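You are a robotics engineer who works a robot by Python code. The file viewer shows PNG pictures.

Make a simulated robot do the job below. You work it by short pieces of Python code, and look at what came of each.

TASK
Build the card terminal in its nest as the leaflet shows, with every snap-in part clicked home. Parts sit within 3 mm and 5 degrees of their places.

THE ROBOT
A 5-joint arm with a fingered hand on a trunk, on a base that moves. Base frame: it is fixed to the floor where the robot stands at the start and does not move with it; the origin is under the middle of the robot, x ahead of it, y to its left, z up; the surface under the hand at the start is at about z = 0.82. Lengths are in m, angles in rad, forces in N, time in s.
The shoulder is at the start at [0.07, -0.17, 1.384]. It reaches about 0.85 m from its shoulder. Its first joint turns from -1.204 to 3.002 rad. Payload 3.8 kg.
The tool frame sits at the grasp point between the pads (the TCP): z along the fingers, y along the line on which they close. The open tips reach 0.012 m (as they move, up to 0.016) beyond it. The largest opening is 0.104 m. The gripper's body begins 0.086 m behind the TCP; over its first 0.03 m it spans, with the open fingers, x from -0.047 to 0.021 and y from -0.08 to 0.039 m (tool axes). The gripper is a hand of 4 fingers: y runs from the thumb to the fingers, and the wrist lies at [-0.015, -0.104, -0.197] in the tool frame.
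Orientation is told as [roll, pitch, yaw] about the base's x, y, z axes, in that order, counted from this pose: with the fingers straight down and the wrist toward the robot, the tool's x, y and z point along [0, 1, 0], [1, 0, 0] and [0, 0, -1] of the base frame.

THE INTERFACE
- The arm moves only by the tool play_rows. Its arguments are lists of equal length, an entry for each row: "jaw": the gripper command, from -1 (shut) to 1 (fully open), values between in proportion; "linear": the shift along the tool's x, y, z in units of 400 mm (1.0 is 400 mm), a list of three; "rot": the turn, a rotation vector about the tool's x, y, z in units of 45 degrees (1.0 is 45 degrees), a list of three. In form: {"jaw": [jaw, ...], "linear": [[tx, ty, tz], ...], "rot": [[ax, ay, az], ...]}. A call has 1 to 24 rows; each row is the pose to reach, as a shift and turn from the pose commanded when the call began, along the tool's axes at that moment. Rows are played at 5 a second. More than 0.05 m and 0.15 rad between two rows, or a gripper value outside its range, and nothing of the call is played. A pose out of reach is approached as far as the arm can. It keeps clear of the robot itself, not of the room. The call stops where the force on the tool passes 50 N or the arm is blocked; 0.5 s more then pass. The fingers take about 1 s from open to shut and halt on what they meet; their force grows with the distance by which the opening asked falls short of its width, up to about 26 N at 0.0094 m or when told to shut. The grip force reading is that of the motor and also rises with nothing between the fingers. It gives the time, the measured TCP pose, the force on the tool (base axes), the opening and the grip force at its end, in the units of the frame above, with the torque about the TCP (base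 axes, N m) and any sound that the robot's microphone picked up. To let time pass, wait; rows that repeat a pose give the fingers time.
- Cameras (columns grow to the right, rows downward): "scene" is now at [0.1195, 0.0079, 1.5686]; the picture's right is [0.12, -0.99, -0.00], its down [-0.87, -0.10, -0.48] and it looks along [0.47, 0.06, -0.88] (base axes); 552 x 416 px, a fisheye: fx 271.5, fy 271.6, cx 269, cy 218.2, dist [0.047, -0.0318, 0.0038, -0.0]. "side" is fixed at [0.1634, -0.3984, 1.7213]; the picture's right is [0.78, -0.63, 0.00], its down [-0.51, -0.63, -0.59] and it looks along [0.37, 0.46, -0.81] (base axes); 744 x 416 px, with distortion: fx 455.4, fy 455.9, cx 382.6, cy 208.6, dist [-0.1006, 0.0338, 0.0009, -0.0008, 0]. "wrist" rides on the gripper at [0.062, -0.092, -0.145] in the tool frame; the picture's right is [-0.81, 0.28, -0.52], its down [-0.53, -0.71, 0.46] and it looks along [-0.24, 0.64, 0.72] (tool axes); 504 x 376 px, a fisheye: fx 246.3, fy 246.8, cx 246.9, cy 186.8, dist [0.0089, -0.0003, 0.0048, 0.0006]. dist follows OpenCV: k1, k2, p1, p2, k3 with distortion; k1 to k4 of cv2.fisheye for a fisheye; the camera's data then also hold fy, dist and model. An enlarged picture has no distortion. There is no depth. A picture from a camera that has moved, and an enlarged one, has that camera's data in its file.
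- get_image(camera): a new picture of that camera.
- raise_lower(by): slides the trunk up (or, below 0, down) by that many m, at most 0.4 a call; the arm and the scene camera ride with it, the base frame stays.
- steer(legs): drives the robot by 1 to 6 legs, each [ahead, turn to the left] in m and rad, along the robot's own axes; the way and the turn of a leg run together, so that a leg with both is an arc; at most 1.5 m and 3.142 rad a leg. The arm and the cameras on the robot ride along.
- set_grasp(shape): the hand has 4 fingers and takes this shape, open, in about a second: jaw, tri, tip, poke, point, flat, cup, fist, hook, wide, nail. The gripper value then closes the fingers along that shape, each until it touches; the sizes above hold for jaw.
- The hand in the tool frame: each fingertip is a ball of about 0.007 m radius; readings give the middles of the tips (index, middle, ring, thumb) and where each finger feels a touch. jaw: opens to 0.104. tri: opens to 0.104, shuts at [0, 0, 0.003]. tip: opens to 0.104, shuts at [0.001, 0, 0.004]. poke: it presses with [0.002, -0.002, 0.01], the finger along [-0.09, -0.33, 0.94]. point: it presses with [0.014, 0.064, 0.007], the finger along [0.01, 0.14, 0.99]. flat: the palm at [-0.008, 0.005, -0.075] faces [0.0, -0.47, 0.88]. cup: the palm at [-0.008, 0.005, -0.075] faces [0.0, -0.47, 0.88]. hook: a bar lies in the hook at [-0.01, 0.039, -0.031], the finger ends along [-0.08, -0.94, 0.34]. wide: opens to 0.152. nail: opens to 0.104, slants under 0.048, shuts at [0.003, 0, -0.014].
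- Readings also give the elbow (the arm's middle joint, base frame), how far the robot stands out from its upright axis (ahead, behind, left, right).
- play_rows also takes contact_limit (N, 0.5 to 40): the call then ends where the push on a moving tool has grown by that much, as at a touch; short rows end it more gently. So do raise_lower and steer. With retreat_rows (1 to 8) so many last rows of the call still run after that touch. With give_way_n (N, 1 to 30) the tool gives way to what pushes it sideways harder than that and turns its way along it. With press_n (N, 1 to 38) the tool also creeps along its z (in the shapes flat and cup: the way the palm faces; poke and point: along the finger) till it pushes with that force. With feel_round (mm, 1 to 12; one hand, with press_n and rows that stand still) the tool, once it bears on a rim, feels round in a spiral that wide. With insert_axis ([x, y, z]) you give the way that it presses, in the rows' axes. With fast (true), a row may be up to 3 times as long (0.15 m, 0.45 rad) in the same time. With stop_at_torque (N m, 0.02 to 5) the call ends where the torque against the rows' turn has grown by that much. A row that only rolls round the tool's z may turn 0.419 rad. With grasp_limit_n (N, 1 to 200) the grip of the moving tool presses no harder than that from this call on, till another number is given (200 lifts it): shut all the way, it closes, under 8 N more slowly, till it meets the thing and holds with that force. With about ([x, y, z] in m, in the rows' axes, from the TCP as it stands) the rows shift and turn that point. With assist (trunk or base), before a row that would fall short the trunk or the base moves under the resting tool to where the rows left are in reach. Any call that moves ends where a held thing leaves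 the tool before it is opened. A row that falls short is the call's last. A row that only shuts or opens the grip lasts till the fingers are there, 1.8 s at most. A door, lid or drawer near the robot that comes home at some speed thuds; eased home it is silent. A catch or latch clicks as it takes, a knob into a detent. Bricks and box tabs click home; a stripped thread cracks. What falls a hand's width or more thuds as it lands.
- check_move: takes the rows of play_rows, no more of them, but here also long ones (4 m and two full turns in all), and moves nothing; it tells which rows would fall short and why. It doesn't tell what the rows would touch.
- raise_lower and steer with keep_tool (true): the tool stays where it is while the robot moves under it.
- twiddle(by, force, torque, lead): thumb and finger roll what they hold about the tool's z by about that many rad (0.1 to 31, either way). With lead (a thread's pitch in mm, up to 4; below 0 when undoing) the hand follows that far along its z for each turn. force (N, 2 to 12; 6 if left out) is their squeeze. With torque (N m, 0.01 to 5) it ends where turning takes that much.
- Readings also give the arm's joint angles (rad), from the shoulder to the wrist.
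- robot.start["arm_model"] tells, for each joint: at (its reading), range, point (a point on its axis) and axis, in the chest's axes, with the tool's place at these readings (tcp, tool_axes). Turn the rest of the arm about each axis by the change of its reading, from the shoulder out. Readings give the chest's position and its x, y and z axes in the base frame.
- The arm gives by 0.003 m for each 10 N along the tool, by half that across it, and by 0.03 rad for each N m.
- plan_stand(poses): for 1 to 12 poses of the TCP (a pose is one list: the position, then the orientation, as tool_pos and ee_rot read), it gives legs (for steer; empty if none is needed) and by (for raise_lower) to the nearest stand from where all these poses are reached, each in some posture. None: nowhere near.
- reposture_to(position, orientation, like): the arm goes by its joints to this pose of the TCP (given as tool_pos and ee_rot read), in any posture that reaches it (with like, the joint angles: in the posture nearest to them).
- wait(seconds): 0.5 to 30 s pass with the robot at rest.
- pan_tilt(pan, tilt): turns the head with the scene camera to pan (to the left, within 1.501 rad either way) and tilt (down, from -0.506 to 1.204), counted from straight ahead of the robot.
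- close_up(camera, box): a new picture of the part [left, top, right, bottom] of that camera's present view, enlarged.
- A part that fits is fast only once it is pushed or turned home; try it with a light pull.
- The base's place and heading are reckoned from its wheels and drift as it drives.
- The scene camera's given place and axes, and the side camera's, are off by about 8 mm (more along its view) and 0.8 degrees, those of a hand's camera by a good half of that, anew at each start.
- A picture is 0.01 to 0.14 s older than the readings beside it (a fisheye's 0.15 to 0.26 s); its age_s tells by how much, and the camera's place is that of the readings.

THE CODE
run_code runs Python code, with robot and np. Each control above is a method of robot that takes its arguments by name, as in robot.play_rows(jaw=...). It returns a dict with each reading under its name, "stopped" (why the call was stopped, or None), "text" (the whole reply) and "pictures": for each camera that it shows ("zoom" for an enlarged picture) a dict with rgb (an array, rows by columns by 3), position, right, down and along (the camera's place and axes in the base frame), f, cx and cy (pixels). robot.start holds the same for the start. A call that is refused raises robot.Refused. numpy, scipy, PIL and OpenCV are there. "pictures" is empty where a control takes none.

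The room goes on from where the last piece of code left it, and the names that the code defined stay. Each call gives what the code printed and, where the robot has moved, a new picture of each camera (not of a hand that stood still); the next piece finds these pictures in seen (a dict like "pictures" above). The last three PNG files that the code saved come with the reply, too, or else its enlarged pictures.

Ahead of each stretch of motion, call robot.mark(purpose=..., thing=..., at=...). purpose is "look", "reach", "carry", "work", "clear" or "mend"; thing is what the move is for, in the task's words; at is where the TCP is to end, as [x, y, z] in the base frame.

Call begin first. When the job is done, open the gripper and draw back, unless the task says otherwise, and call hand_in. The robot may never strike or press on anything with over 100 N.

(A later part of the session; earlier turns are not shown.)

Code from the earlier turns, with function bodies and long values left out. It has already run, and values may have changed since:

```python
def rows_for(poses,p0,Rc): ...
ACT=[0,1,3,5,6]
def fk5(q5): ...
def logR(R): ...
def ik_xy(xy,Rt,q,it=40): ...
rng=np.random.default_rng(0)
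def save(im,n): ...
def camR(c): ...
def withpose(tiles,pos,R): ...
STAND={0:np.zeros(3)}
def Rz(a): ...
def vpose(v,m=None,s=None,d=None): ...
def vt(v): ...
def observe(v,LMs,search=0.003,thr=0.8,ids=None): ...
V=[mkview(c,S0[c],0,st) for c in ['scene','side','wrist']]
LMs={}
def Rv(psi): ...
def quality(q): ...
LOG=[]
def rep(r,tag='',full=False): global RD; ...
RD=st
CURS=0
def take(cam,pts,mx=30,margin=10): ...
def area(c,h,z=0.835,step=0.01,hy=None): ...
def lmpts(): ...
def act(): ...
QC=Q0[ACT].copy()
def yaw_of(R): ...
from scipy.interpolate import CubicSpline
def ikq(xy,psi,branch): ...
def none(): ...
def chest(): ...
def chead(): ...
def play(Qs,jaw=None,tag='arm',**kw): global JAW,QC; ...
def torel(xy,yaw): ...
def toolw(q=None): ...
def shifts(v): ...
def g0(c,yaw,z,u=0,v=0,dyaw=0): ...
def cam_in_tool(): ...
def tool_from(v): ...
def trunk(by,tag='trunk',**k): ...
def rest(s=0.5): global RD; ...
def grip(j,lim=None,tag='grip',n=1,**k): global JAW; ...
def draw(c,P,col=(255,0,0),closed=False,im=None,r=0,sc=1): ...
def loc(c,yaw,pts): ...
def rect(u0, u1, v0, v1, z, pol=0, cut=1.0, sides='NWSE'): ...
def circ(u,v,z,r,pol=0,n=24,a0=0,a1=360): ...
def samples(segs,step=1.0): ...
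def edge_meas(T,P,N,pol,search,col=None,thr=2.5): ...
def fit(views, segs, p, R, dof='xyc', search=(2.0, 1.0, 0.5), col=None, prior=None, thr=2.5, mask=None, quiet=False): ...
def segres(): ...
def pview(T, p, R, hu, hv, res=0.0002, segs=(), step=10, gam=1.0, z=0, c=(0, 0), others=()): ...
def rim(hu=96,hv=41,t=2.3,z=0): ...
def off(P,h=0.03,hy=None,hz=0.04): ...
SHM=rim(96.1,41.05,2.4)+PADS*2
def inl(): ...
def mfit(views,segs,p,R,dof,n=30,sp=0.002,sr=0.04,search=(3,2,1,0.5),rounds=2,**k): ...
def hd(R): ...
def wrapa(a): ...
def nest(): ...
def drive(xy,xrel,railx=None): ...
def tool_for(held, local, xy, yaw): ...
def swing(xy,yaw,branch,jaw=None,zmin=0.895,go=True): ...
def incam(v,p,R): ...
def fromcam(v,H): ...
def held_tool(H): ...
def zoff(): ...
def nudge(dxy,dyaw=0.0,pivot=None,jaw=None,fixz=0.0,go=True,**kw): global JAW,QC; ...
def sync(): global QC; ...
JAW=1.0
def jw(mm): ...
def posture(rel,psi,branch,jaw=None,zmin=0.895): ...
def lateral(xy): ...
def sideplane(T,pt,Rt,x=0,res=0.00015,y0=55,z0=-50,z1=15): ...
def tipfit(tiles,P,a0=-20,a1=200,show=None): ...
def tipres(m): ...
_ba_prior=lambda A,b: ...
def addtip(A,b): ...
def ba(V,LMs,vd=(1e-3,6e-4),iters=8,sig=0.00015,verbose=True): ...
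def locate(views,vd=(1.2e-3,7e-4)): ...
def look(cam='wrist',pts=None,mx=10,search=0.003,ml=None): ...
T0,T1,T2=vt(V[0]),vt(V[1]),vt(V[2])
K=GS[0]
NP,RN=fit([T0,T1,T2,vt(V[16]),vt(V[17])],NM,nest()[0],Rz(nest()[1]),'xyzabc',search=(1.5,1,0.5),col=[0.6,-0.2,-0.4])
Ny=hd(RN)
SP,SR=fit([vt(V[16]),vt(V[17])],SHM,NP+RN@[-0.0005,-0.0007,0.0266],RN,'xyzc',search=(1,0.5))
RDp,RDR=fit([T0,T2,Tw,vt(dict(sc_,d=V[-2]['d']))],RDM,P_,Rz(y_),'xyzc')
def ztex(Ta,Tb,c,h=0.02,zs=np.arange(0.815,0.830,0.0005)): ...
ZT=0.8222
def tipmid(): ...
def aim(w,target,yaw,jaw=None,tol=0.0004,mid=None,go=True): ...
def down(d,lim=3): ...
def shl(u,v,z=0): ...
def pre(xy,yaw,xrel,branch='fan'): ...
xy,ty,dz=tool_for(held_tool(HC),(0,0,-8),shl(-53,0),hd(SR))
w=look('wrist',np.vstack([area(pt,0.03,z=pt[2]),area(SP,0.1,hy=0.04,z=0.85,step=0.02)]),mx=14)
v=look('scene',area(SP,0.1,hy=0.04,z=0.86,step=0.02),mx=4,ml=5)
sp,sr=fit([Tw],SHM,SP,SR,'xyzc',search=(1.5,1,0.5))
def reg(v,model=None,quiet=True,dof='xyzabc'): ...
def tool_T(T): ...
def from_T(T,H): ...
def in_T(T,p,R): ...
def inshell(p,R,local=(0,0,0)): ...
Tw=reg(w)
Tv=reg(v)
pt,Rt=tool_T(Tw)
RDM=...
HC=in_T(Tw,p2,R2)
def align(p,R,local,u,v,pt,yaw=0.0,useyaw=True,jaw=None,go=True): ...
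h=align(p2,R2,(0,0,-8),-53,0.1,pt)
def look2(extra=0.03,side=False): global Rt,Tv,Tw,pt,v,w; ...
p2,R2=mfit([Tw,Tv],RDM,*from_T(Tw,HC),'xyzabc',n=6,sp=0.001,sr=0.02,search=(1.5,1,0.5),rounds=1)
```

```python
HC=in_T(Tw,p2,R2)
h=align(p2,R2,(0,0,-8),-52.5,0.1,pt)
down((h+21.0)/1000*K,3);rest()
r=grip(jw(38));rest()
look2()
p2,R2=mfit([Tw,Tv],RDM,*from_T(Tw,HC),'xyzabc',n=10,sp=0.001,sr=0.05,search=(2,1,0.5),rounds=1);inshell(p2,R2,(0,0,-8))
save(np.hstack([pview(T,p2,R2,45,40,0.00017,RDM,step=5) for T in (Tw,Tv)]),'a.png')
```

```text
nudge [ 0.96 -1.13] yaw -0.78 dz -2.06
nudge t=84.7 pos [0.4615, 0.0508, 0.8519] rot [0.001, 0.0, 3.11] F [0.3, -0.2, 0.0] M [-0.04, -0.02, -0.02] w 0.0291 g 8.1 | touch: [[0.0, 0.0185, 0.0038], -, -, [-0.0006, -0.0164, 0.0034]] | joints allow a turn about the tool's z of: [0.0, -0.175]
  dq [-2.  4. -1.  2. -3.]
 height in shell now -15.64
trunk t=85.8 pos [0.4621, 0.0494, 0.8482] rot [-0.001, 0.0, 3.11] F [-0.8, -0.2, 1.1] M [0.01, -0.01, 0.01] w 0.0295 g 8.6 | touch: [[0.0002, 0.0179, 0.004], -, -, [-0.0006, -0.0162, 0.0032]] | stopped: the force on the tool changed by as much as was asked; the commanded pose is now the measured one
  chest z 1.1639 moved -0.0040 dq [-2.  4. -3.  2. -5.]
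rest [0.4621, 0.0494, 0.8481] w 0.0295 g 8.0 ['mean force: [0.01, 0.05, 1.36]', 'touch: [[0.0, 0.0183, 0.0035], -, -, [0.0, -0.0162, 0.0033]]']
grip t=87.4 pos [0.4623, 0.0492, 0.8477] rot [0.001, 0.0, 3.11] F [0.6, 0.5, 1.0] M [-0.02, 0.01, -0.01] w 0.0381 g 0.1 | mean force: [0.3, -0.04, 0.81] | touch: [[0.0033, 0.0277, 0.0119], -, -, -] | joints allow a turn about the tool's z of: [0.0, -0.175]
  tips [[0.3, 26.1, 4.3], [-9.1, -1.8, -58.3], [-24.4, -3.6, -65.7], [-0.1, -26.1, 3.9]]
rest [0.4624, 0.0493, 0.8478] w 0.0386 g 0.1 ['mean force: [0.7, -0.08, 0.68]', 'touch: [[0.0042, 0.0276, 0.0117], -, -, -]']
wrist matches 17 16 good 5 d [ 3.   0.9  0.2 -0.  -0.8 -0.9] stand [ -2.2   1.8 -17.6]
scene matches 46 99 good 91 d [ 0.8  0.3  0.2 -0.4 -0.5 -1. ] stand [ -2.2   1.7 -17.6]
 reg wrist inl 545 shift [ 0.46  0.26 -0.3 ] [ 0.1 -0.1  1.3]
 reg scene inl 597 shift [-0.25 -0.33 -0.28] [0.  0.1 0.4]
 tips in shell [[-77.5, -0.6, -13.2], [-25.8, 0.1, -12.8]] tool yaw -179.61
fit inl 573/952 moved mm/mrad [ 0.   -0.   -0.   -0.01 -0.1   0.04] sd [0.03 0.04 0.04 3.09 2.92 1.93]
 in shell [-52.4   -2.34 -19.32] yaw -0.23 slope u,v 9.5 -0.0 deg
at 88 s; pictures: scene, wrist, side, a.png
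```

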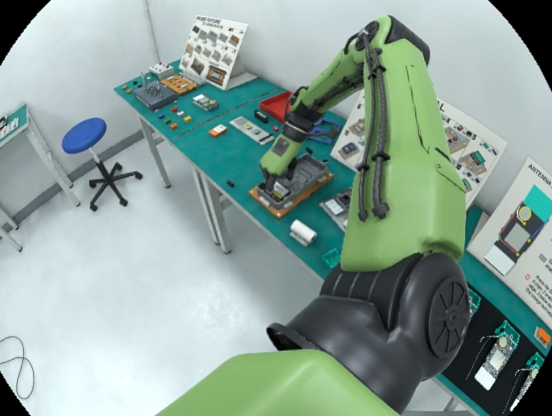

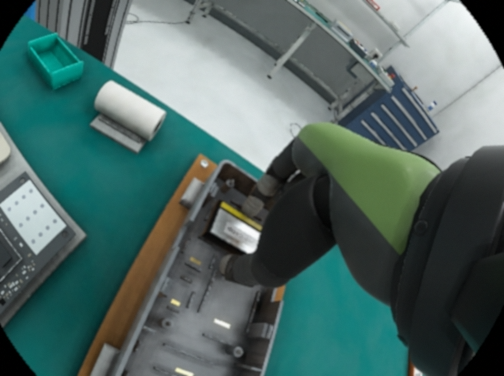

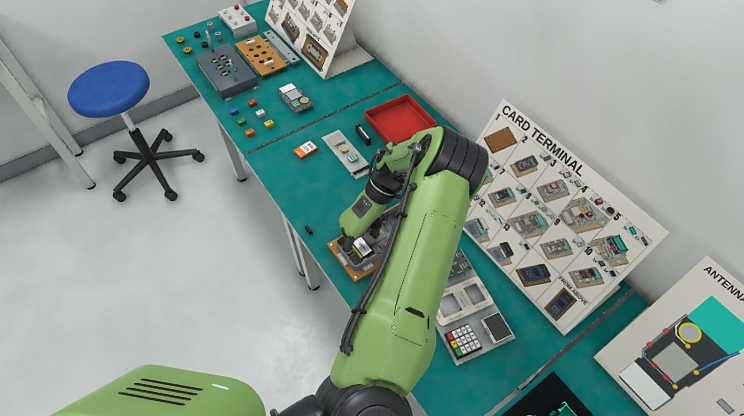

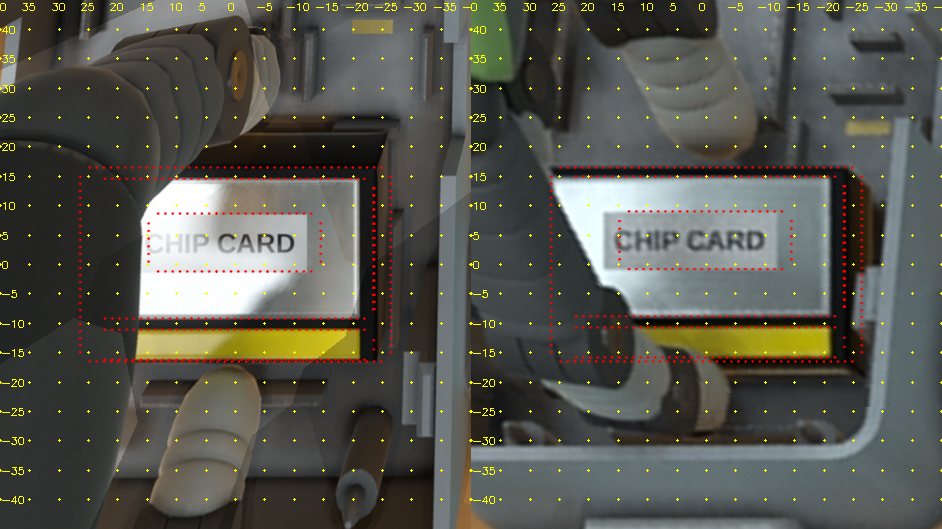

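```python
robot.mark(purpose='work',thing='card reader',at=list(shl(-62,0,-4)))
trunk(0.013);grip(-1,4)
down(0.008,2.5);rest();print(RD['fingertips'])
def slide(du,dv,n,**kw):
    global QC
    p,R=toolw();d=SR@np.array([du,dv,0])*K/1000;rel,psi=torel(p[:2]+d[:2],yaw_of(R));qb,z,_=ik_xy(rel,Rv(psi),QC,60);print('natural dz %.2f'%((z-fk5(QC)[0][2])*1000))
    lin=[(R.T@d*(i+1)/n/0.4).tolist() for i in range(n)]
    r=rep(robot.play_rows(jaw=[JAW]*n,linear=lin,rot=[[0,0,0]]*n,**kw),'slide');print('  dq',np.round((np.array(r['joint angles'])[ACT]-qb)*1000),'chest',r['chest position']);sync();return r
slide(-11,0,6,press_n=3);rest()
look2()
p2,R2=mfit([Tw,Tv],RDM,shl(-62,0,-15.3),SR,'xyzabc',n=14,sp=0.0015,sr=0.06,search=(2,1,0.5),rounds=1);inshell(p2,R2,(0,0,-8))
save(np.hstack([pview(T,p2,R2,45,40,0.00017,RDM,step=5) for T in (Tw,Tv)]),'a.png')
```

```text
trunk t=88.8 pos [0.4623, 0.0501, 0.8616] rot [0.001, 0.0, 3.11] F [0.0, 0.4, 0.1] M [0.02, -0.02, -0.01] w 0.0395 g 0.1 
  chest z 1.1786 moved 0.0147 dq [ 0.  0.  4. -2.  2.]
grip t=91.2 pos [0.4622, 0.05, 0.862] rot [0.001, 0.0, 3.11] F [-0.3, -0.2, 0.0] M [-0.03, -0.03, -0.02] w 0.0 g 3.3 | mean force: [-0.1, 0.17, 0.11] | joints allow a turn about the tool's z of: [0.0, -0.175]
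  tips [[1.0, 6.1, 4.8], [-9.4, -4.0, -49.5], [-25.6, -7.1, -57.7], [0.1, -5.6, 2.4]]
trunk t=92.2 pos [0.4615, 0.0506, 0.8583] rot [0.001, -0.002, 3.11] F [0.3, -0.5, 1.4] M [0.01, 0.01, -0.01] w 0.0 g 4.1 | stopped: the force on the tool changed by as much as was asked; the commanded pose is now the measured one
  chest z 1.1731 moved -0.0055 dq [2. 0. 0. 3. 2.]
rest [0.4615, 0.0506, 0.8582] w 0.0 g 4.1 ['mean force: [-0.51, -0.01, 1.79]']
[[0.001, 0.0061, 0.0048], [-0.0083, -0.003, -0.0546], [-0.0254, -0.0063, -0.0625], [0.0001, -0.0036, 0.0022]]
natural dz 1.16
slide t=94.4 pos [0.4509, 0.0505, 0.8562] rot [0.001, 0.0, 3.11] F [0.4, 0.6, 0.6] M [0.0, -0.01, -0.01] w 0.0 g 4.0 | joints allow a turn about the tool's z of: [0.0, -0.349]
  dq [-5. -2.  5. -9. -3.] chest [0.0453, -0.3611, 1.1731]
rest [0.4507, 0.0503, 0.8562] w 0.0 g 4.4 ['mean force: [0.04, -0.02, 0.03]']
wrist matches 14 15 good 9 d [ 0.8 -0.7  0.3  0.6  0.1 -0.2] stand [ -2.5   1.8 -17.6]
scene matches 60 98 good 90 d [ 0.5  0.3  0.5 -0.2 -0.7 -1. ] stand [ -2.5   1.8 -17.6]
 reg wrist inl 517 shift [ 0.42  0.52 -0.02] [ 0.  -0.   1.4]
 reg scene inl 702 shift [-0.47 -0.2   0.03] [0.1 0.  1.1]
 tips in shell [[-69.4, -2.1, -5.3], [-57.7, -1.4, -3.4]] tool yaw -179.59
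fit inl 277/952 moved mm/mrad [  0.04  -0.01   0.05   1.41 -12.04  -2.53] sd [0.05 0.06 0.09 5.6  8.45 3.31]
 in shell [-59.86  -2.29 -20.88] yaw -0.07 slope u,v 8.8 -0.5 deg
at 95 s; pictures: scene, wrist, side, a.png
```

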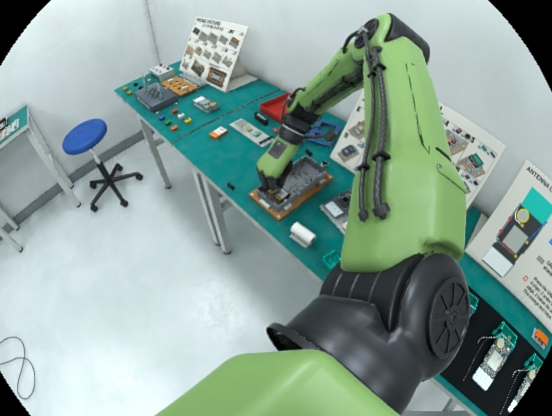

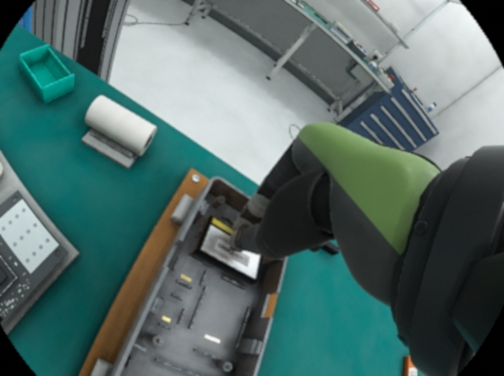

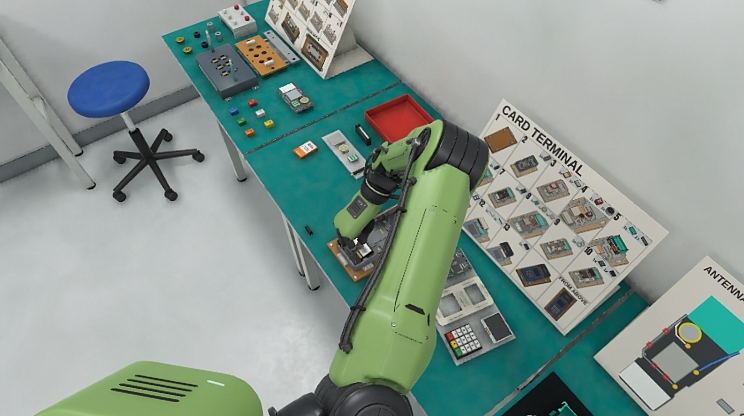

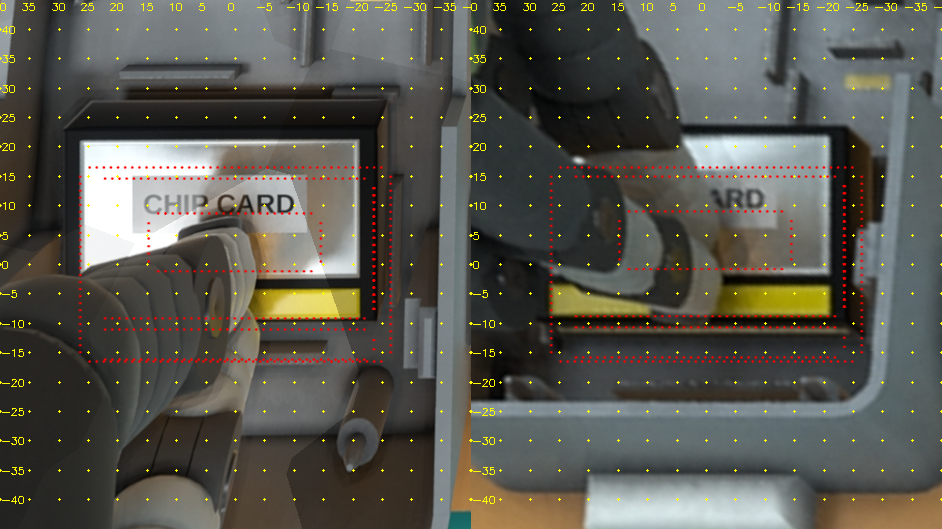

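```python
RDM=rect(-16.5,16.5,-26.4,26.4,0,-1,sides='NSW')+rect(-8.9,14.8,-23.6,23.6,0.3,1)+rect(-15.9,-10.8,-23.6,23.6,0.3,1)+rect(-0.9,8.9,-14.6,14.6,0.3,1)
p2,R2=mfit([Tw,Tv],RDM,p2+R2@[0.0065,0.0028,0.0],R2,'xyzabc',n=8,sp=0.0007,sr=0.03,search=(1,0.5),rounds=1);inshell(p2,R2,(0,0,-8));inshell(p2,R2,(-16.5,0,-8));inshell(p2,R2,(0,0,0))
def ik3(P,Rt,q,wy=1.0):
    q=q.copy()
    for _ in range(30):
        p,R,pts,axs=fk5(q);W=np.array([1,1,wy])*0.003
        e=np.r_[P-p,W*logR(Rt@R.T)];J=np.vstack([np.cross(axs,p-pts).T,W[:,None]*axs.T]);dq=np.linalg.lstsq(J,e,rcond=None)[0];q+=dq
        if np.abs(dq).max()<1e-7: break
    return q
p,R=fk5(QC)[:2]
for d in ([0,0,-0.005],[0,0,-0.01],[0,0,0.01]):
    q=ik3(p+d,R,QC);print(d,q-QC,logR(fk5(q)[1]@R.T),fk5(q)[0]-p)
save(np.hstack([pview(T,p2,R2,30,40,0.00017,RDM,step=5) for T in (Tw,Tv)]),'a.png')
```

```text
fit inl 390/854 moved mm/mrad [ 0.   -0.    0.    0.2   0.06 -0.18] sd [0.04 0.05 0.05 2.92 3.76 2.53]
 in shell [-52.99   0.04 -19.34] yaw -0.03 slope u,v 9.5 -0.2 deg
 in shell [-69.27   0.05 -22.06] yaw -0.03 slope u,v 9.5 -0.2 deg
 in shell [-54.31   0.08 -11.45] yaw -0.03 slope u,v 9.5 -0.2 deg
[0, 0, -0.005] [-0.008   0.0027  0.008  -0.0245 -0.0052] [-0.0124 -0.005  -0.0009] [-0.    -0.    -0.005]
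[0, 0, -0.01] [-0.0161  0.0059  0.0162 -0.0495 -0.0102] [-0.0254 -0.0099 -0.0015] [-0.   -0.   -0.01]
[0, 0, 0.01] [ 0.0156 -0.0043 -0.0157  0.0475  0.011 ] [0.0233 0.0102 0.0021] [0.   0.   0.01]
at 95 s; pictures: a.png
```

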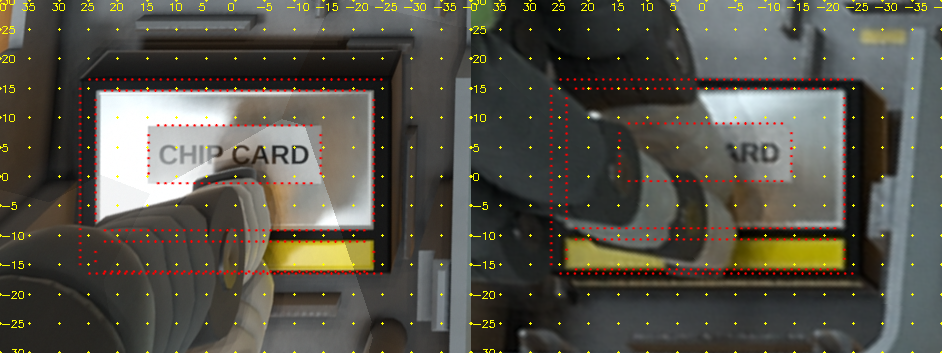

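```python
def path3(ds,tag='path',jaw=None,step=0.005,Rt=None,**kw):
    # ds: way points as world shifts of the TCP from its present place; the hand tilts by the little that the five joints need
    global QC,JAW
    c,Rc=chest();p,R=fk5(QC)[:2];Rt=Rv(yaw_of(R)) if Rt is None else Rt
    W=np.vstack([np.zeros(3)]+[Rc.T@np.array(d) for d in ds]);Qs=[];q=QC
    for a,b in zip(W[:-1],W[1:]):
        n=max(1,int(np.ceil(np.linalg.norm(b-a)/step)))
        for i in range(n): q=ik3(p+a+(b-a)*(i+1)/n,Rt,q);Qs.append(q)
    print('tilt max %.1f'%max(np.degrees(np.arccos(min(1,-fk5(q)[1][2,2]))) for q in Qs),len(Qs),'rows')
    r=play(Qs,jaw,tag,**kw)
    if r['stopped']: sync()
    return r
def sd(u,v,z): return SR@np.array([u,v,z])*K/1000
i0=np.array([-69.4,-2.1,-5.3])
robot.mark(purpose='mend',thing='card reader',at=list(shl(-34,0,-6)))
path3([sd(*(np.array(a)-i0)) for a in [(-64,-1,0),(-46,0,2.5),(-29,0,2),(-27.5,0,-9.5),(-40.5,0,-9.5)]],contact_limit=6);rest()
look2()
p2,R2=mfit([Tw,Tv],RDM,shl(-62,0,-14.5),SR,'xyzabc',n=14,sp=0.001,sr=0.06,search=(1.5,1,0.5),rounds=1);inshell(p2,R2,(0,0,-8))
save(np.hstack([pview(T,p2,R2,35,40,0.00017,RDM,step=5) for T in (Tw,Tv)]),'a.png')
```

```text
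tilt max 1.6 16 rows
path t=98.6 pos [0.4794, 0.0506, 0.8517] rot [-0.012, 0.029, 3.107] F [0.8, 0.8, 0.7] M [-0.01, -0.01, 0.0] w 0.0 g 3.9 | joints allow a turn about the tool's z of: [0.175, -0.175]
  dq [ -6.   1.   5. -16.  -6.] chest z 1.177
rest [0.4789, 0.0507, 0.8522] w 0.0 g 3.3 ['mean force: [1.91, 0.46, 0.48]']
wrist matches 10 6 good 4 d [ 1.2 -1.3  1.1 -0.5 -0.1 -0.8] stand [ -2.4   1.9 -17.8]
scene matches 55 100 good 94 d [ 1.   0.1  0.2 -0.1 -0.4 -0.8] stand [ -2.4   1.9 -17.7]
 reg wrist inl 600 shift [ 0.45  0.34 -0.1 ] [ 0.  -0.   1.7]
 reg scene inl 594 shift [-0.27 -0.3  -0.21] [ 0.   0.  -0.2]
 tips in shell [[-38.8, -0.8, -9.2], [-29.6, 1.3, -8.7]] tool yaw -179.64
fit inl 461/854 moved mm/mrad [ 0.   -0.02  0.03 -0.55 -1.38  0.38] sd [0.03 0.06 0.05 3.08 3.47 2.14]
 in shell [-61.89   0.22 -19.34] yaw 0.09 slope u,v 8.9 0.4 deg
at 99 s; pictures: scene, wrist, side, a.png
```

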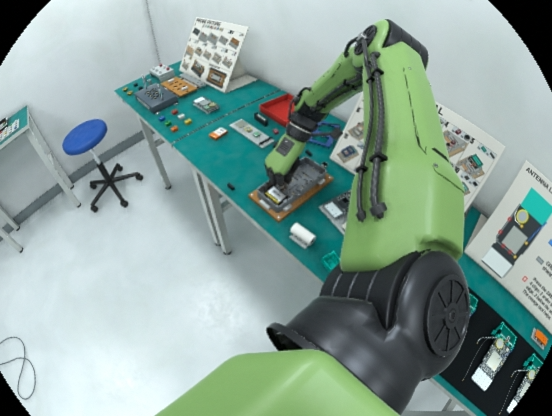

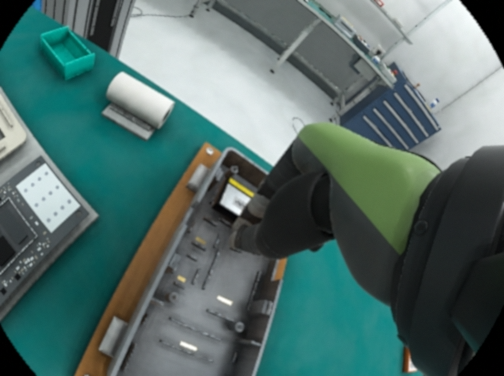

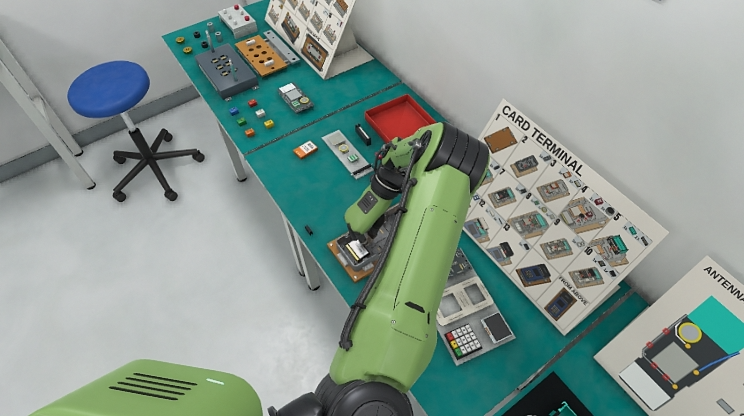

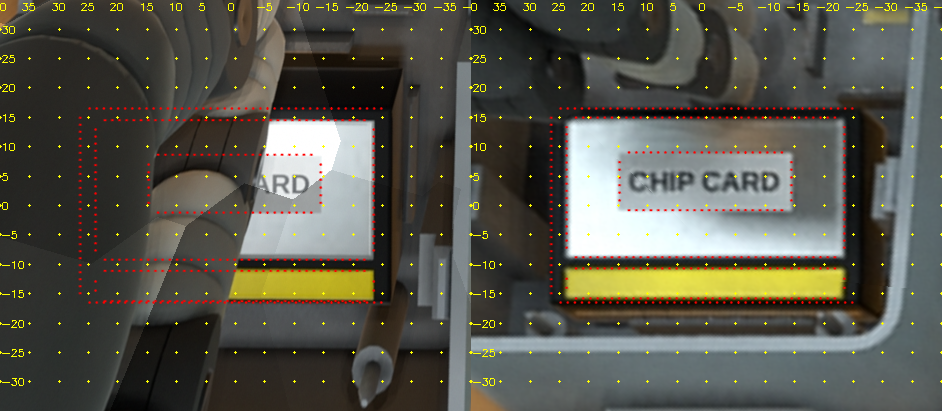

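```python
sync();i0=np.array([-38.8,-0.8,-9.2])
robot.mark(purpose='work',thing='card reader',at=list(shl(-58,0,-3)))
path3([sd(*(np.array(a)-i0)) for a in [(-36,-0.5,-4),(-40,0,2),(-63,0,1)]],step=0.008)
r=down(0.012,12);rest()
look2()
p2,R2=mfit([Tw,Tv],RDM,shl(-62,0,-14.5),SR,'xyzabc',n=14,sp=0.001,sr=0.06,search=(1.5,1,0.5),rounds=1);inshell(p2,R2,(0,0,-8))
save(np.hstack([pview(T,p2,R2,35,40,0.00017,RDM,step=5) for T in (Tw,Tv)]),'a.png')
```

```text
tilt max 1.1 5 rows
path t=100.9 pos [0.4553, 0.0518, 0.862] rot [0.001, 0.006, 3.107] F [-0.3, 0.2, 0.0] M [0.0, 0.02, 0.0] w 0.0 g 4.4 | joints allow a turn about the tool's z of: [0.0, -0.349]
  dq [-5.  1. -4.  4. -1.] chest z 1.177
trunk t=102.5 pos [0.4553, 0.0538, 0.8546] rot [0.0, 0.009, 3.108] F [0.8, -1.0, 2.3] M [0.0, 0.02, 0.02] w 0.0 g 3.6 | heard: snap | stopped: the force on the tool changed by as much as was asked; the commanded pose is now the measured one
  chest z 1.1674 moved -0.0096 dq [-1.  5. -9.  9.  3.]
rest [0.4552, 0.0535, 0.8546] w 0.0 g 4.3 ['mean force: [0.06, -0.17, 3.95]']
wrist matches 15 14 good 9 d [ 1.6 -1.5  0.5  0.2 -0.4 -0.8] stand [ -2.3   1.6 -17.8]
scene matches 44 99 good 91 d [ 0.7  0.4  0.  -0.7 -0.7 -0.7] stand [ -2.3   1.7 -17.9]
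 reg wrist inl 518 shift [ 1.08  1.27 -0.2 ] [-0.  -0.   6.9]
 reg scene inl 722 shift [0.21 0.19 0.19] [-0.1 -0.1  7.2]
 tips in shell [[-64.7, 0.6, -7.7], [-53.6, 2.9, -6.6]] tool yaw -179.89
fit inl 459/854 moved mm/mrad [ 0.   -0.   -0.   -0.13 -0.22 -0.11] sd [0.03 0.05 0.05 2.49 3.64 2.29]
 in shell [-61.76  -0.22 -21.79] yaw -0.64 slope u,v 0.1 -0.2 deg
at 122 s; pictures: scene, wrist, side, a.png
```

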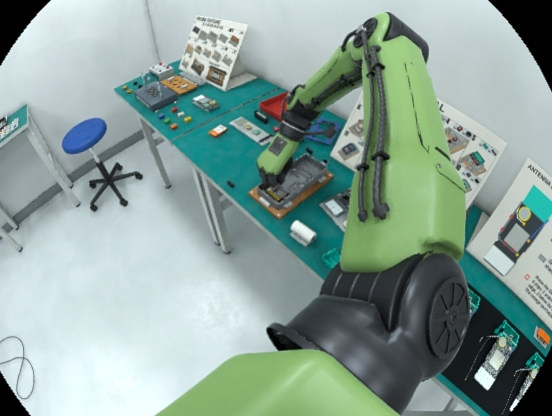

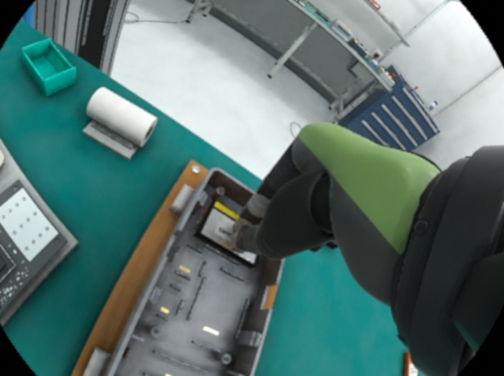

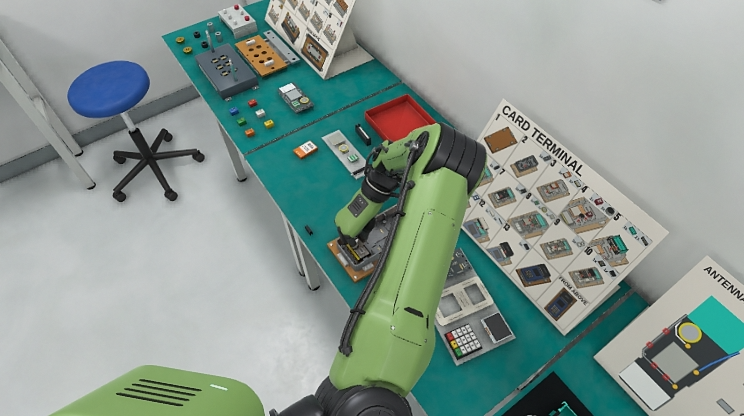

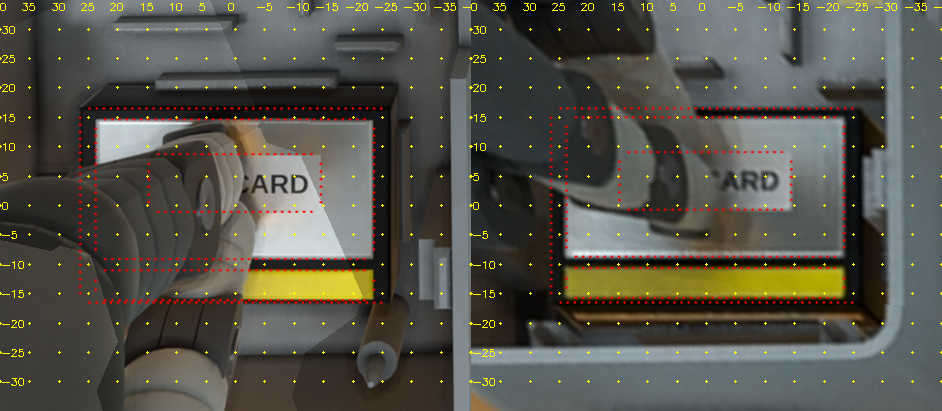

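```python
def newshell(views):
    global SP,SR
    SP,SR=fit([vt(x) for x in views],SHM,SP,SR,'xyc',search=(1.5,1,0.5));print('shell in nest',RN.T@(SP-NP)*1000,np.degrees(hd(SR)-Ny))
newshell([w,v])
BM=rect(-27.5,27.5,-17.3,17.3,0,0)+rect(-26.2,8.4,-15.7,15.7,0.1,1)
P_,y_=g0((0.52,0.381),182,0.8355,-5.3,-1.1,0)
BP,BR=fit([T0,T1,vt(V[6]),vt(V[9])],BM,P_,Rz(y_),'xyzc');segres();print(BP,np.degrees(hd(BR)),BP[2]-ZT)
save(np.hstack([pview(T,BP,BR,34,26,0.00017,BM+rect(-27.5,27.5,-17.3,17.3,-11.5),step=5) for T in (T1,vt(V[6]),vt(V[9]))]),'a.png')
def zrel(rel,psi,branch): return fk5(ikq(rel,np.radians(psi),branch))[0][2]
lat=lateral(BP);psi=np.degrees(wrapa(hd(BR)+np.pi-chead()));print(lat,psi,zrel((0.32,lat),psi,'down'),ikq((0.32,lat),np.radians(psi),'down'))
robot.mark(purpose='reach',thing='battery',at=[BP[0],BP[1],0.835])
trunk(0.905-zrel((0.32,lat),psi,'down')+0.012-chest()[0][2])
drive(BP,0.32);rest();v=look('scene',search=0.015)
swing(BP,hd(BR)+np.pi,'down',jaw=jw(68),zmin=0.885);rest()
```

```text
fit inl 711/2036 moved mm/mrad [0.35 0.3  0.   0.   0.   8.21] sd [0.03 0.02 0.41]
shell in nest [-0.2132 -0.4984 26.8114] 0.44228746625300297
fit inl 970/1168 moved mm/mrad [-0.11 -0.1   0.16  0.    0.   13.02] sd [0.06 0.05 0.08 1.4 ]
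[(0, 0.3), (1, -0.19), (2, -0.06), (3, -0.17), (4, -0.09), (5, -0.14), (6, 0.04), (7, -0.13)]
[(0, 0.0), (1, -0.18), (2, -0.16), (3, 0.04), (4, -0.02), (5, -0.04), (6, 0.1), (7, -0.07)]
[(0, -0.25), (1, -0.03), (2, -0.11), (3, -0.19), (4, 0.08), (5, -0.03), (6, -0.0), (7, -0.12)]
[(0, 0.01), (1, -0.03), (2, 0.05), (3, -0.07), (4, 0.09), (5, 0.04), (6, 0.02), (7, -0.12)]
[0.5286 0.3847 0.8326] -177.1325473924495 0.010425968961646825
-0.4478702213938638 -83.79923118529966 -0.5008096090905245 [-0.3215  0.6815  1.8856 -1.5662  1.685 ]
trunk t=126.4 pos [0.4568, 0.0529, 1.102] rot [0.001, 0.004, 3.107] F [0.1, 0.3, -0.1] M [0.01, 0.01, -0.01] w 0.0 g 4.4 
  chest z 1.4138 moved 0.2463 dq [ 0. -2.  2. -2. -2.]
drive 0.452 turn 0.000 lat 0.002
steer t=129.0 pos [0.4762, 0.5246, 1.1024] rot [0.003, 0.006, 3.112] F [0.1, 0.1, -0.2] M [-0.04, 0.0, 0.02] w 0.0 g 3.5 
  odo [0.0645, 0.1069, 1.536] chest [0.0669, 0.1104, 1.4164] q [-0.977, 2.22, 0.0, 1.424, 0.0, 0.995, 0.845]
rest [0.477, 0.5231, 1.1025] w 0.0 g 4.1 ['mean force: [-0.22, -0.01, 0.23]']
scene matches 22 3 good 2 d [ 0.1  0.1 -0.1  0.  -0.1 -0.1] stand [-14.2 -28.5  21.2]
25 rows; min [ 0.2812 -0.4725 -0.5367] max [ 0.4278 -0.3948 -0.318 ] tilt 0.9
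goal rel [ 0.3116 -0.4712] psi -86.2 [-0.3216  0.6781  1.7554 -1.4608  1.7173] z 0.886 zmin 0.879 slope [0.4103 1.1068]
Traceback (most recent call last):
  File "code65", line 15, in <module>
    swing(BP,hd(BR)+np.pi,'down',jaw=jw(68),zmin=0.885);rest()
    ~~~~~^^^^^^^^^^^^^^^^^^^^^^^^^^^^^^^^^^^^^^^^^^^^^^
  File "code41", line 37, in swing
    assert P[:,2].min()+cz>=min(zmin,toolw()[0][2]-0.002)
           ^^^^^^^^^^^^^^^^^^^^^^^^^^^^^^^^^^^^^^^^^^^^^^
AssertionError
at 130 s; pictures: scene, wrist, side, a.png
```

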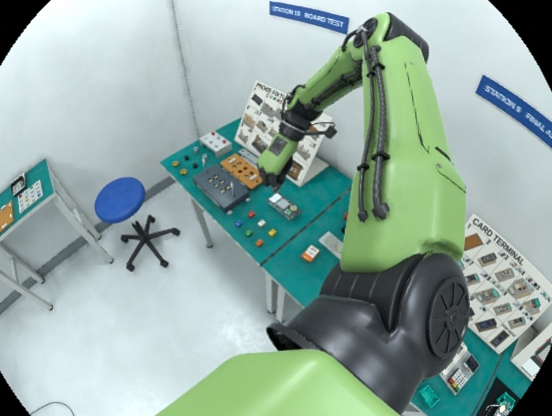

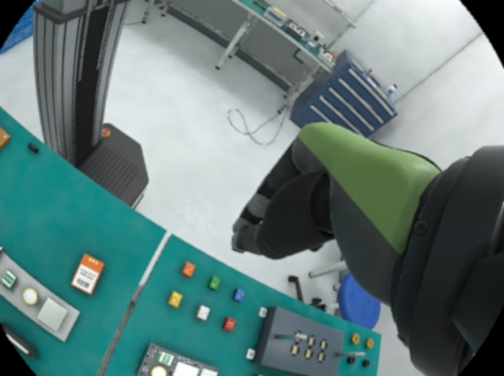

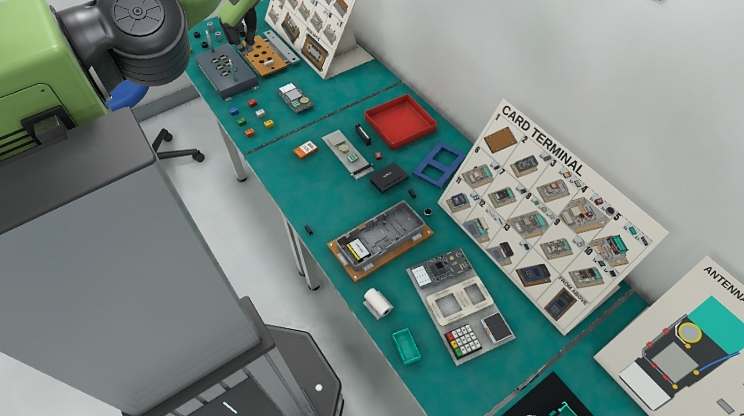

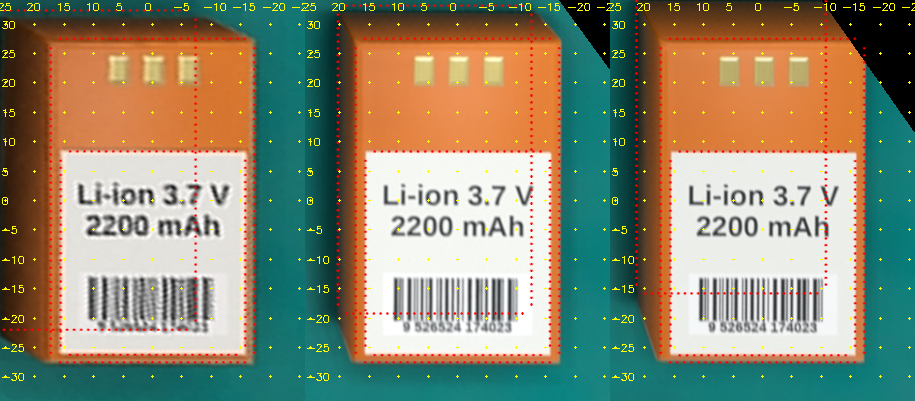

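```python
def ransac(v):
    p,R=vpose(v);ks_=list(v['obs'])
    if len(ks_)<4: return 0
    X=np.array([LMs[k]['P'] for k in ks_]);d=np.array([v['obs'][k] for k in ks_])@R.T;Y=p+d*((X[:,2]-p[2])/d[:,2])[:,None]
    x=X[:,0]+1j*X[:,1];y=Y[:,0]+1j*Y[:,1];best=(0,)
    for _ in range(600):
        i,j=rng.choice(len(x),2,replace=False)
        if abs(x[i]-x[j])<0.08: continue
        r=(x[i]-x[j])/(y[i]-y[j])
        if abs(abs(r)-1)>0.02 or abs(np.angle(r))>0.08: continue
        r/=abs(r);t=x[i]-r*y[i];m=np.abs(r*y+t-x)<0.004
        if m.sum()>best[0]: best=(m.sum(),r,t,m)
    if best[0]<6: return best[0]
    n,r,t,m=best;s=STAND[CURS];c=r*(s[0]+1j*s[1])+t;STAND[CURS]=np.array([c.real,c.imag,s[2]+np.angle(r)])
    for k,a in zip(ks_,m):
        if not a: v['obs'].pop(k)
    return n
def fix():
    v=take('scene',lmpts(),mx=11);V.append(v);s0=STAND[CURS].copy()
    n=observe(v,LMs,search=0.03,thr=0.8,ids=act());m=ransac(v);assert m>=10,(n,m)
    locate([v]);n2=observe(v,LMs,search=0.002,thr=0.82,ids=act());locate([v])
    print('fix',n,m,n2,'good',v['good'],'stand',np.round(STAND[CURS]*1000,1),'chest',chest()[0],'heading %.1f'%np.degrees(chead()));assert v['good']>=15
    return v
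V.pop();STAND[CURS]=STAND[CURS-1].copy();v=fix()
Qs=swing(BP,hd(BR)+np.pi,'down',go=False);none()
```

```text
fix 215 203 214 good 202 stand [ -7.3 -13.1 -23.7] chest [0.0641 0.0932 1.4157] heading 86.5
25 rows; min [ 0.2875 -0.4476 -0.5145] max [ 0.4278 -0.3942 -0.318 ] tilt 0.9
goal rel [ 0.3194 -0.4457] psi -83.6 [-0.3253  0.6826  1.8988 -1.5745  1.685 ] z 0.917 zmin 0.901 slope [0.4509 1.2573]
at 130 s; pictures: none, as the robot has not moved
```

```python
def timed(Q,vl=0.04,vr=0.14,vq=0.17,nmin=2):
    cs=CubicSpline(np.linspace(0,1,len(Q)),Q)
    s=np.linspace(0,1,121);qq=cs(s);F=[fk5(q)[:2] for q in qq]
    d=np.array([max(np.linalg.norm(F[i+1][0]-F[i][0])/vl,np.linalg.norm(logR(F[i+1][1]@F[i][1].T))/vr,np.abs(qq[i+1]-qq[i]).max()/vq) for i in range(120)])
    L=np.r_[0,np.cumsum(d+1e-9)];n=max(nmin,int(np.ceil(L[-1]))+2)
    if n>24 and L[-1]<22*1.06: n=24
    w=np.ones(n)
    if n>=4: w[[0,-1]]=0.3;w[[1,-2]]=0.7
    t=np.cumsum(w)/w.sum()*L[-1]
    return cs(np.interp(t,L,s))
def play(Qs,jaw=None,tag='arm',fixz=None,**kw):
    global QC,JAW
    Qs=np.array(Qs);j1=JAW if jaw is None else jaw
    js=np.linspace(JAW,j1,len(Qs)+1)[1:] if np.isscalar(j1) else np.array(j1)
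    if fixz is None:
        fixz=zoff() if (len(Qs)>=4 and tag=='arm') else 0.0
        fixz=fixz if abs(fixz)>0.001 else 0.0
    nc=int(np.ceil(len(Qs)/24))
    for idx in np.array_split(np.arange(len(Qs)),nc):
        p0,R0_=fk5(QC)[:2];lin,rot=rows_for([(fk5(q)[0]-[0,0,fixz*(i+1)/len(idx)],fk5(q)[1]) for i,q in enumerate(Qs[idx])],p0,R0_);fixz=0.0
        r=robot.play_rows(jaw=[float(a) for a in js[idx]],linear=lin,rot=rot,**kw);rep(r,tag)
        QC=Qs[idx][-1].copy();JAW=float(js[idx][-1])
        print('  dq',np.round((np.array(r['joint angles'])[ACT]-QC)*1000),'chest z',r['chest position'][2])
        if r['stopped']: print('STOPPED',r['stopped']);sync();break
    return r
def rep(r,tag='',full=False):
    global RD
    RD=r if 'tool_pos' in r else RD
    LOG.append((tag,{k:v for k,v in r.items() if k!='pictures'}))
    known=('time','tool_pos','ee_rot','ft_force','moment','gripper_width','grip_force','shape','fingertips','joint angles','elbow','trunk travel','robot x','stands out','chest','head pan','joints allow')
    extra=[l.replace('the force on the tool changed by as much as was asked; the commanded pose is now the measured one','contact') for l in r['text'].split('\n') if l and not l.startswith(known)]
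    print(tag,r['tool_pos'],'F',r['ft_force'],'w',r['gripper_width'],'g',r['grip_force'],'| '+' | '.join(extra) if extra else '')
    return r
def rest(s=0.5):
    global RD;r=robot.wait(seconds=s);RD=r;LOG.append(('wait',{k:v for k,v in r.items() if k!='pictures'}))
    print('rest z',r['tool_pos'][2],'w',r['gripper_width'],'g',r['grip_force'],[l for l in r['text'].split('\n') if 'heard' in l or 'touch' in l or 'mean' in l]);return r
swing(BP,hd(BR)+np.pi,'down',jaw=jw(68),zmin=0.885);rest()
w=look('wrist',area(BP,0.035),mx=6);Tw=vt(w);p,R=fit([Tw],BM,BP,BR,'xyc');print(RD['fingertips'])
pt,Rt=tool_from(w);print('part in tool',Rt.T@(p-pt)*1000,np.degrees(wrapa(hd(R)+np.pi-yaw_of(Rt))));none()
```

```text
24 rows; min [ 0.2875 -0.4476 -0.5144] max [ 0.4276 -0.3943 -0.3182] tilt 0.9
goal rel [ 0.3194 -0.4457] psi -83.6 [-0.3253  0.6826  1.8988 -1.5745  1.685 ] z 0.917 zmin 0.901 slope [0.4509 1.2573]
arm [0.5255, 0.4075, 0.9163] F [0.5, -0.9, -0.2] w 0.0699 g 0.0 
  dq [-5.  1. -4. 10.  4.] chest z 1.4148
rest z 0.9165 w 0.0699 g 0.1 ['mean force: [0.26, -0.14, 0.18]']
wrist matches 0 0 good 0 d [0. 0. 0. 0. 0. 0.] stand [ -7.3 -13.1 -23.7]
fit inl 151/292 moved mm/mrad [  0.12   1.37   0.     0.     0.   -14.19] sd [0.06 0.06 2.83]
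[[-0.0011, 0.0416, 0.0038], [-0.0091, -0.005, -0.0468], [-0.0251, -0.0072, -0.0562], [-0.0006, -0.0418, 0.0028]]
part in tool [ 0.9892  0.0357 83.0068] -0.8024477847373482
at 136 s; pictures: scene, wrist, side
```

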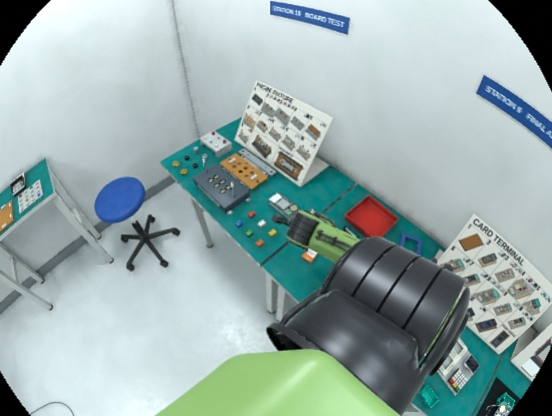

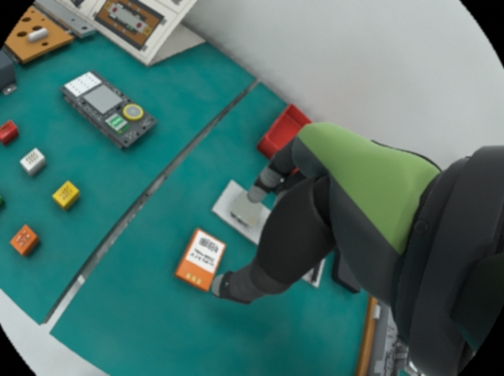

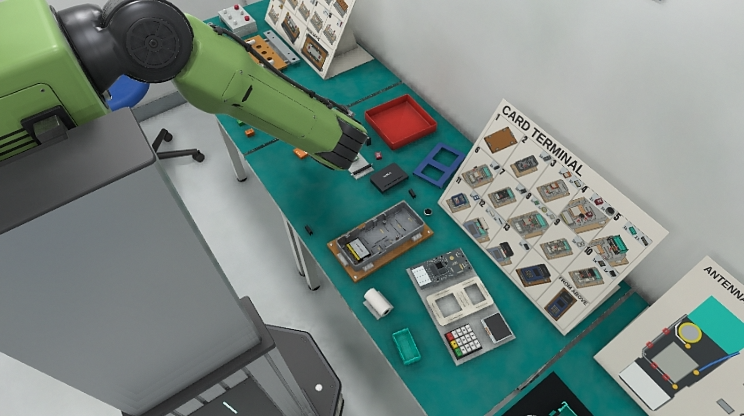

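```python
print(len(w['tiles']),observe(w,LMs,search=0.012,thr=0.85,ids=act()));print(np.round(shifts(w)*[1,1000,1000,1000,1,1,1],1)[::5])
print(w['pos'],RD['tool_pos'],RD['ee_rot'],RD['chest position'],RD['chest axes'],RD['robot x, y, heading'],V[-2]['rd']['chest position'],V[-2]['rd']['chest axes'])
v=take('scene',lmpts(),mx=6);print(observe(v,LMs,search=0.012,thr=0.85,ids=act()));print(np.round(shifts(v)*[1,1000,1000,1000,1,1,1],1)[::25]);none()
```

```text
12 41
[[171.  513.6 592.4 836.1   0.4  -2.9   0. ]
 [207.  600.9 571.2 837.5   0.1  -3.7   0. ]
 [239.  553.1 401.1 832.9   0.   -3.2   0. ]
 [265.  527.1 395.9 832.9   0.1  -3.2   0. ]
 [279.  513.5 579.4 835.4   0.4  -3.1   0. ]
 [311.  522.2 370.1 832.8   0.1  -3.2   0. ]
 [373.  606.6 625.4 835.4   0.6   2.8   0. ]
 [450.  639.1 586.2 836.9   0.2  -3.5   0. ]
 [479.  683.1 744.4 833.8   2.2  -4.    0. ]]
[0.4304 0.4625 1.0605] [0.5255, 0.4076, 0.9165] [0.004, 0.001, 0.075] [0.0686, 0.1064, 1.4148] [[0.0377, 0.9993, 0.0], [-0.9993, 0.0377, 0.0002], [0.0002, 0.0, 1.0]] [0.0645, 0.1069, 1.536] [0.0688, 0.108, 1.4157] [[0.0377, 0.9993, -0.0012], [-0.9993, 0.0377, 0.0003], [0.0003, 0.0012, 1.0]]
199
[[   0.   824.6  -11.9 1070.8    0.    -4.4    0.5]
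 [  25.   755.9 -220.1  973.1   -0.1   -4.8    0.3]
 [  56.   794.8 -274.7 1045.3   -0.1   -5.     0.3]
 [  87.   777.9  -70.2  996.2    0.    -4.4    0.5]
 [ 120.   735.4 -363.6  952.2   -0.2   -5.     0.2]
 [ 163.   550.1  704.1  824.7    0.1   -3.6    0. ]
 [ 234.   469.  -249.2  844.    -0.2   -4.9    0. ]
 [ 358.   621.1  637.   835.4    0.    -4.2    0. ]]
at 136 s; pictures: none, as the robot has not moved
```

```python
def newstand():
    global CURS
    s=STAND[CURS].copy();CURS+=1;STAND[CURS]=s
def look(cam='wrist',pts=None,mx=10,search=0.007,ml=None):
    if V[-1]['stand']==CURS and V[-1]['rd']['time']!=RD['time']: newstand()
    P=lmpts();pt=toolw()[0]
    if cam=='wrist': P=P[np.linalg.norm(P-pt,axis=1)<0.45]
    v=take(cam,P,mx=ml or 7) if cam!='side' else None
    if pts is not None:
        v2=take(cam,pts,mx=mx)
        if v is None: v=v2
        else: v['tiles']=v2['tiles']+v['tiles']
    if cam=='side': v['d']=V[1]['d'];return v
    V.append(v);grp=[x for x in V if x['stand']==CURS and x['cam']!='side']
    n=observe(v,LMs,search=search if len(grp)==1 else 0.003,thr=0.85,ids=act());locate(grp)
    n2=observe(v,LMs,search=0.0016,thr=0.82,ids=act());locate(grp)
    print(cam,n,n2,'good',v['good'],'d',np.round(v['d']*1000,1),'stand',np.round(STAND[CURS]*1000,1))
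    for x in V[20:-8]: x['tiles']=x['tiles'][:1]
    return v
def lookat(P,h=0.03,z=None):
    global w,v,Tw,Tv,pt,Rt
    a=area(P,h,z=P[2] if z is None else z);v=look('scene',a,mx=2,ml=5);w=look('wrist',a,mx=7,ml=5);Tw=vt(w);Tv=vt(v);pt,Rt=tool_from(w)
def look2(extra=0.03):
    global w,v,Tw,Tv,pt,Rt
    p=toolw()[0];v=look('scene',area(SP,0.1,hy=0.04,z=0.86,step=0.02),mx=4,ml=4)
    w=look('wrist',np.vstack([area(p,extra,z=p[2]-0.005),area(SP,0.1,hy=0.04,z=0.85,step=0.02)]),mx=14,ml=3);Tw=reg(w);Tv=reg(v);pt,Rt=tool_T(Tw)
    tp=np.array(RD['fingertips'])[[0,3]];print(' tips in shell',np.round((pt+tp@Rt.T-SP)@SR/K*1000,1).tolist(),'tool yaw %.2f'%np.degrees(wrapa(yaw_of(Rt)-hd(SR))))
def intool(p,R,ref=0):
    print(' in tool',np.round(Rt.T@(p-pt)*1000,2),'yaw %.2f'%np.degrees(wrapa(hd(R)+ref-yaw_of(Rt))),'slope u,v %.1f %.1f'%(np.degrees(R[2,0]),np.degrees(R[2,1])),'tips',np.round(np.array(RD['fingertips'])[[0,3]]*1000,1).tolist())
V.pop();lookat(BP,0.035);p,R=fit([Tw],BM,BP,BR,'xyc');intool(p,R,np.pi)
z=aim(w,p,hd(R)+np.pi)
down(z-(BP[2]-0.0012),4);rest();lookat(BP,0.035);p,R=fit([Tw],BM,BP,BR,'xyc');intool(p,R,np.pi)
save(pview(Tw,p,R,45,30,0.0002,BM),'a.png')
```

```text
scene 202 204 good 200 d [ 0.4 -0.6  0.4  0.   0.3  0.4] stand [ -6.6  -9.9 -23. ]
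wrist 39 39 good 36 d [-0.6  1.  -0.6  0.2 -0.1 -0.7] stand [ -7.   -9.9 -23. ]
fit inl 165/292 moved mm/mrad [ 0.07  0.35  0.    0.    0.   -6.02] sd [0.04 0.05 2.73]
 in tool [-1.36  0.28 83.68] yaw -0.36 slope u,v 0.0 0.0 tips [[-1.1, 41.6, 3.8], [-0.6, -41.8, 2.8]]
nudge [ 0.28 -0.28] yaw -0.36 dz -0.06
nudge [0.5257, 0.4074, 0.9164] F [-0.5, -0.8, 0.2] w 0.0699 g 0.0 
  dq [-4.  2. -1.  5.  6.]
trunk [0.5265, 0.4081, 0.8344] F [-0.1, 0.2, 0.5] w 0.0699 g 0.0 
  chest z 1.3352 moved -0.0796 dq [-4.  0. -6. 11.  6.]
rest z 0.8343 w 0.0699 g 0.1 ['mean force: [-0.08, 0.19, -0.23]']
scene 215 218 good 207 d [-0.5 -0.3  0.2 -0.  -0.1 -0.1] stand [ -6.4  -8.8 -23.7]
wrist 30 30 good 25 d [ 0.8  1.8  0.2  0.2  0.4 -0.7] stand [ -7.1  -9.  -24. ]
fit inl 172/292 moved mm/mrad [-0.04  0.07  0.    0.    0.   -5.75] sd [0.04 0.04 2.63]
 in tool [-0.39  0.07  3.18] yaw 0.13 slope u,v 0.0 0.0 tips [[-1.1, 41.6, 3.8], [-0.6, -41.8, 2.8]]
at 142 s; pictures: scene, wrist, side, a.png
```

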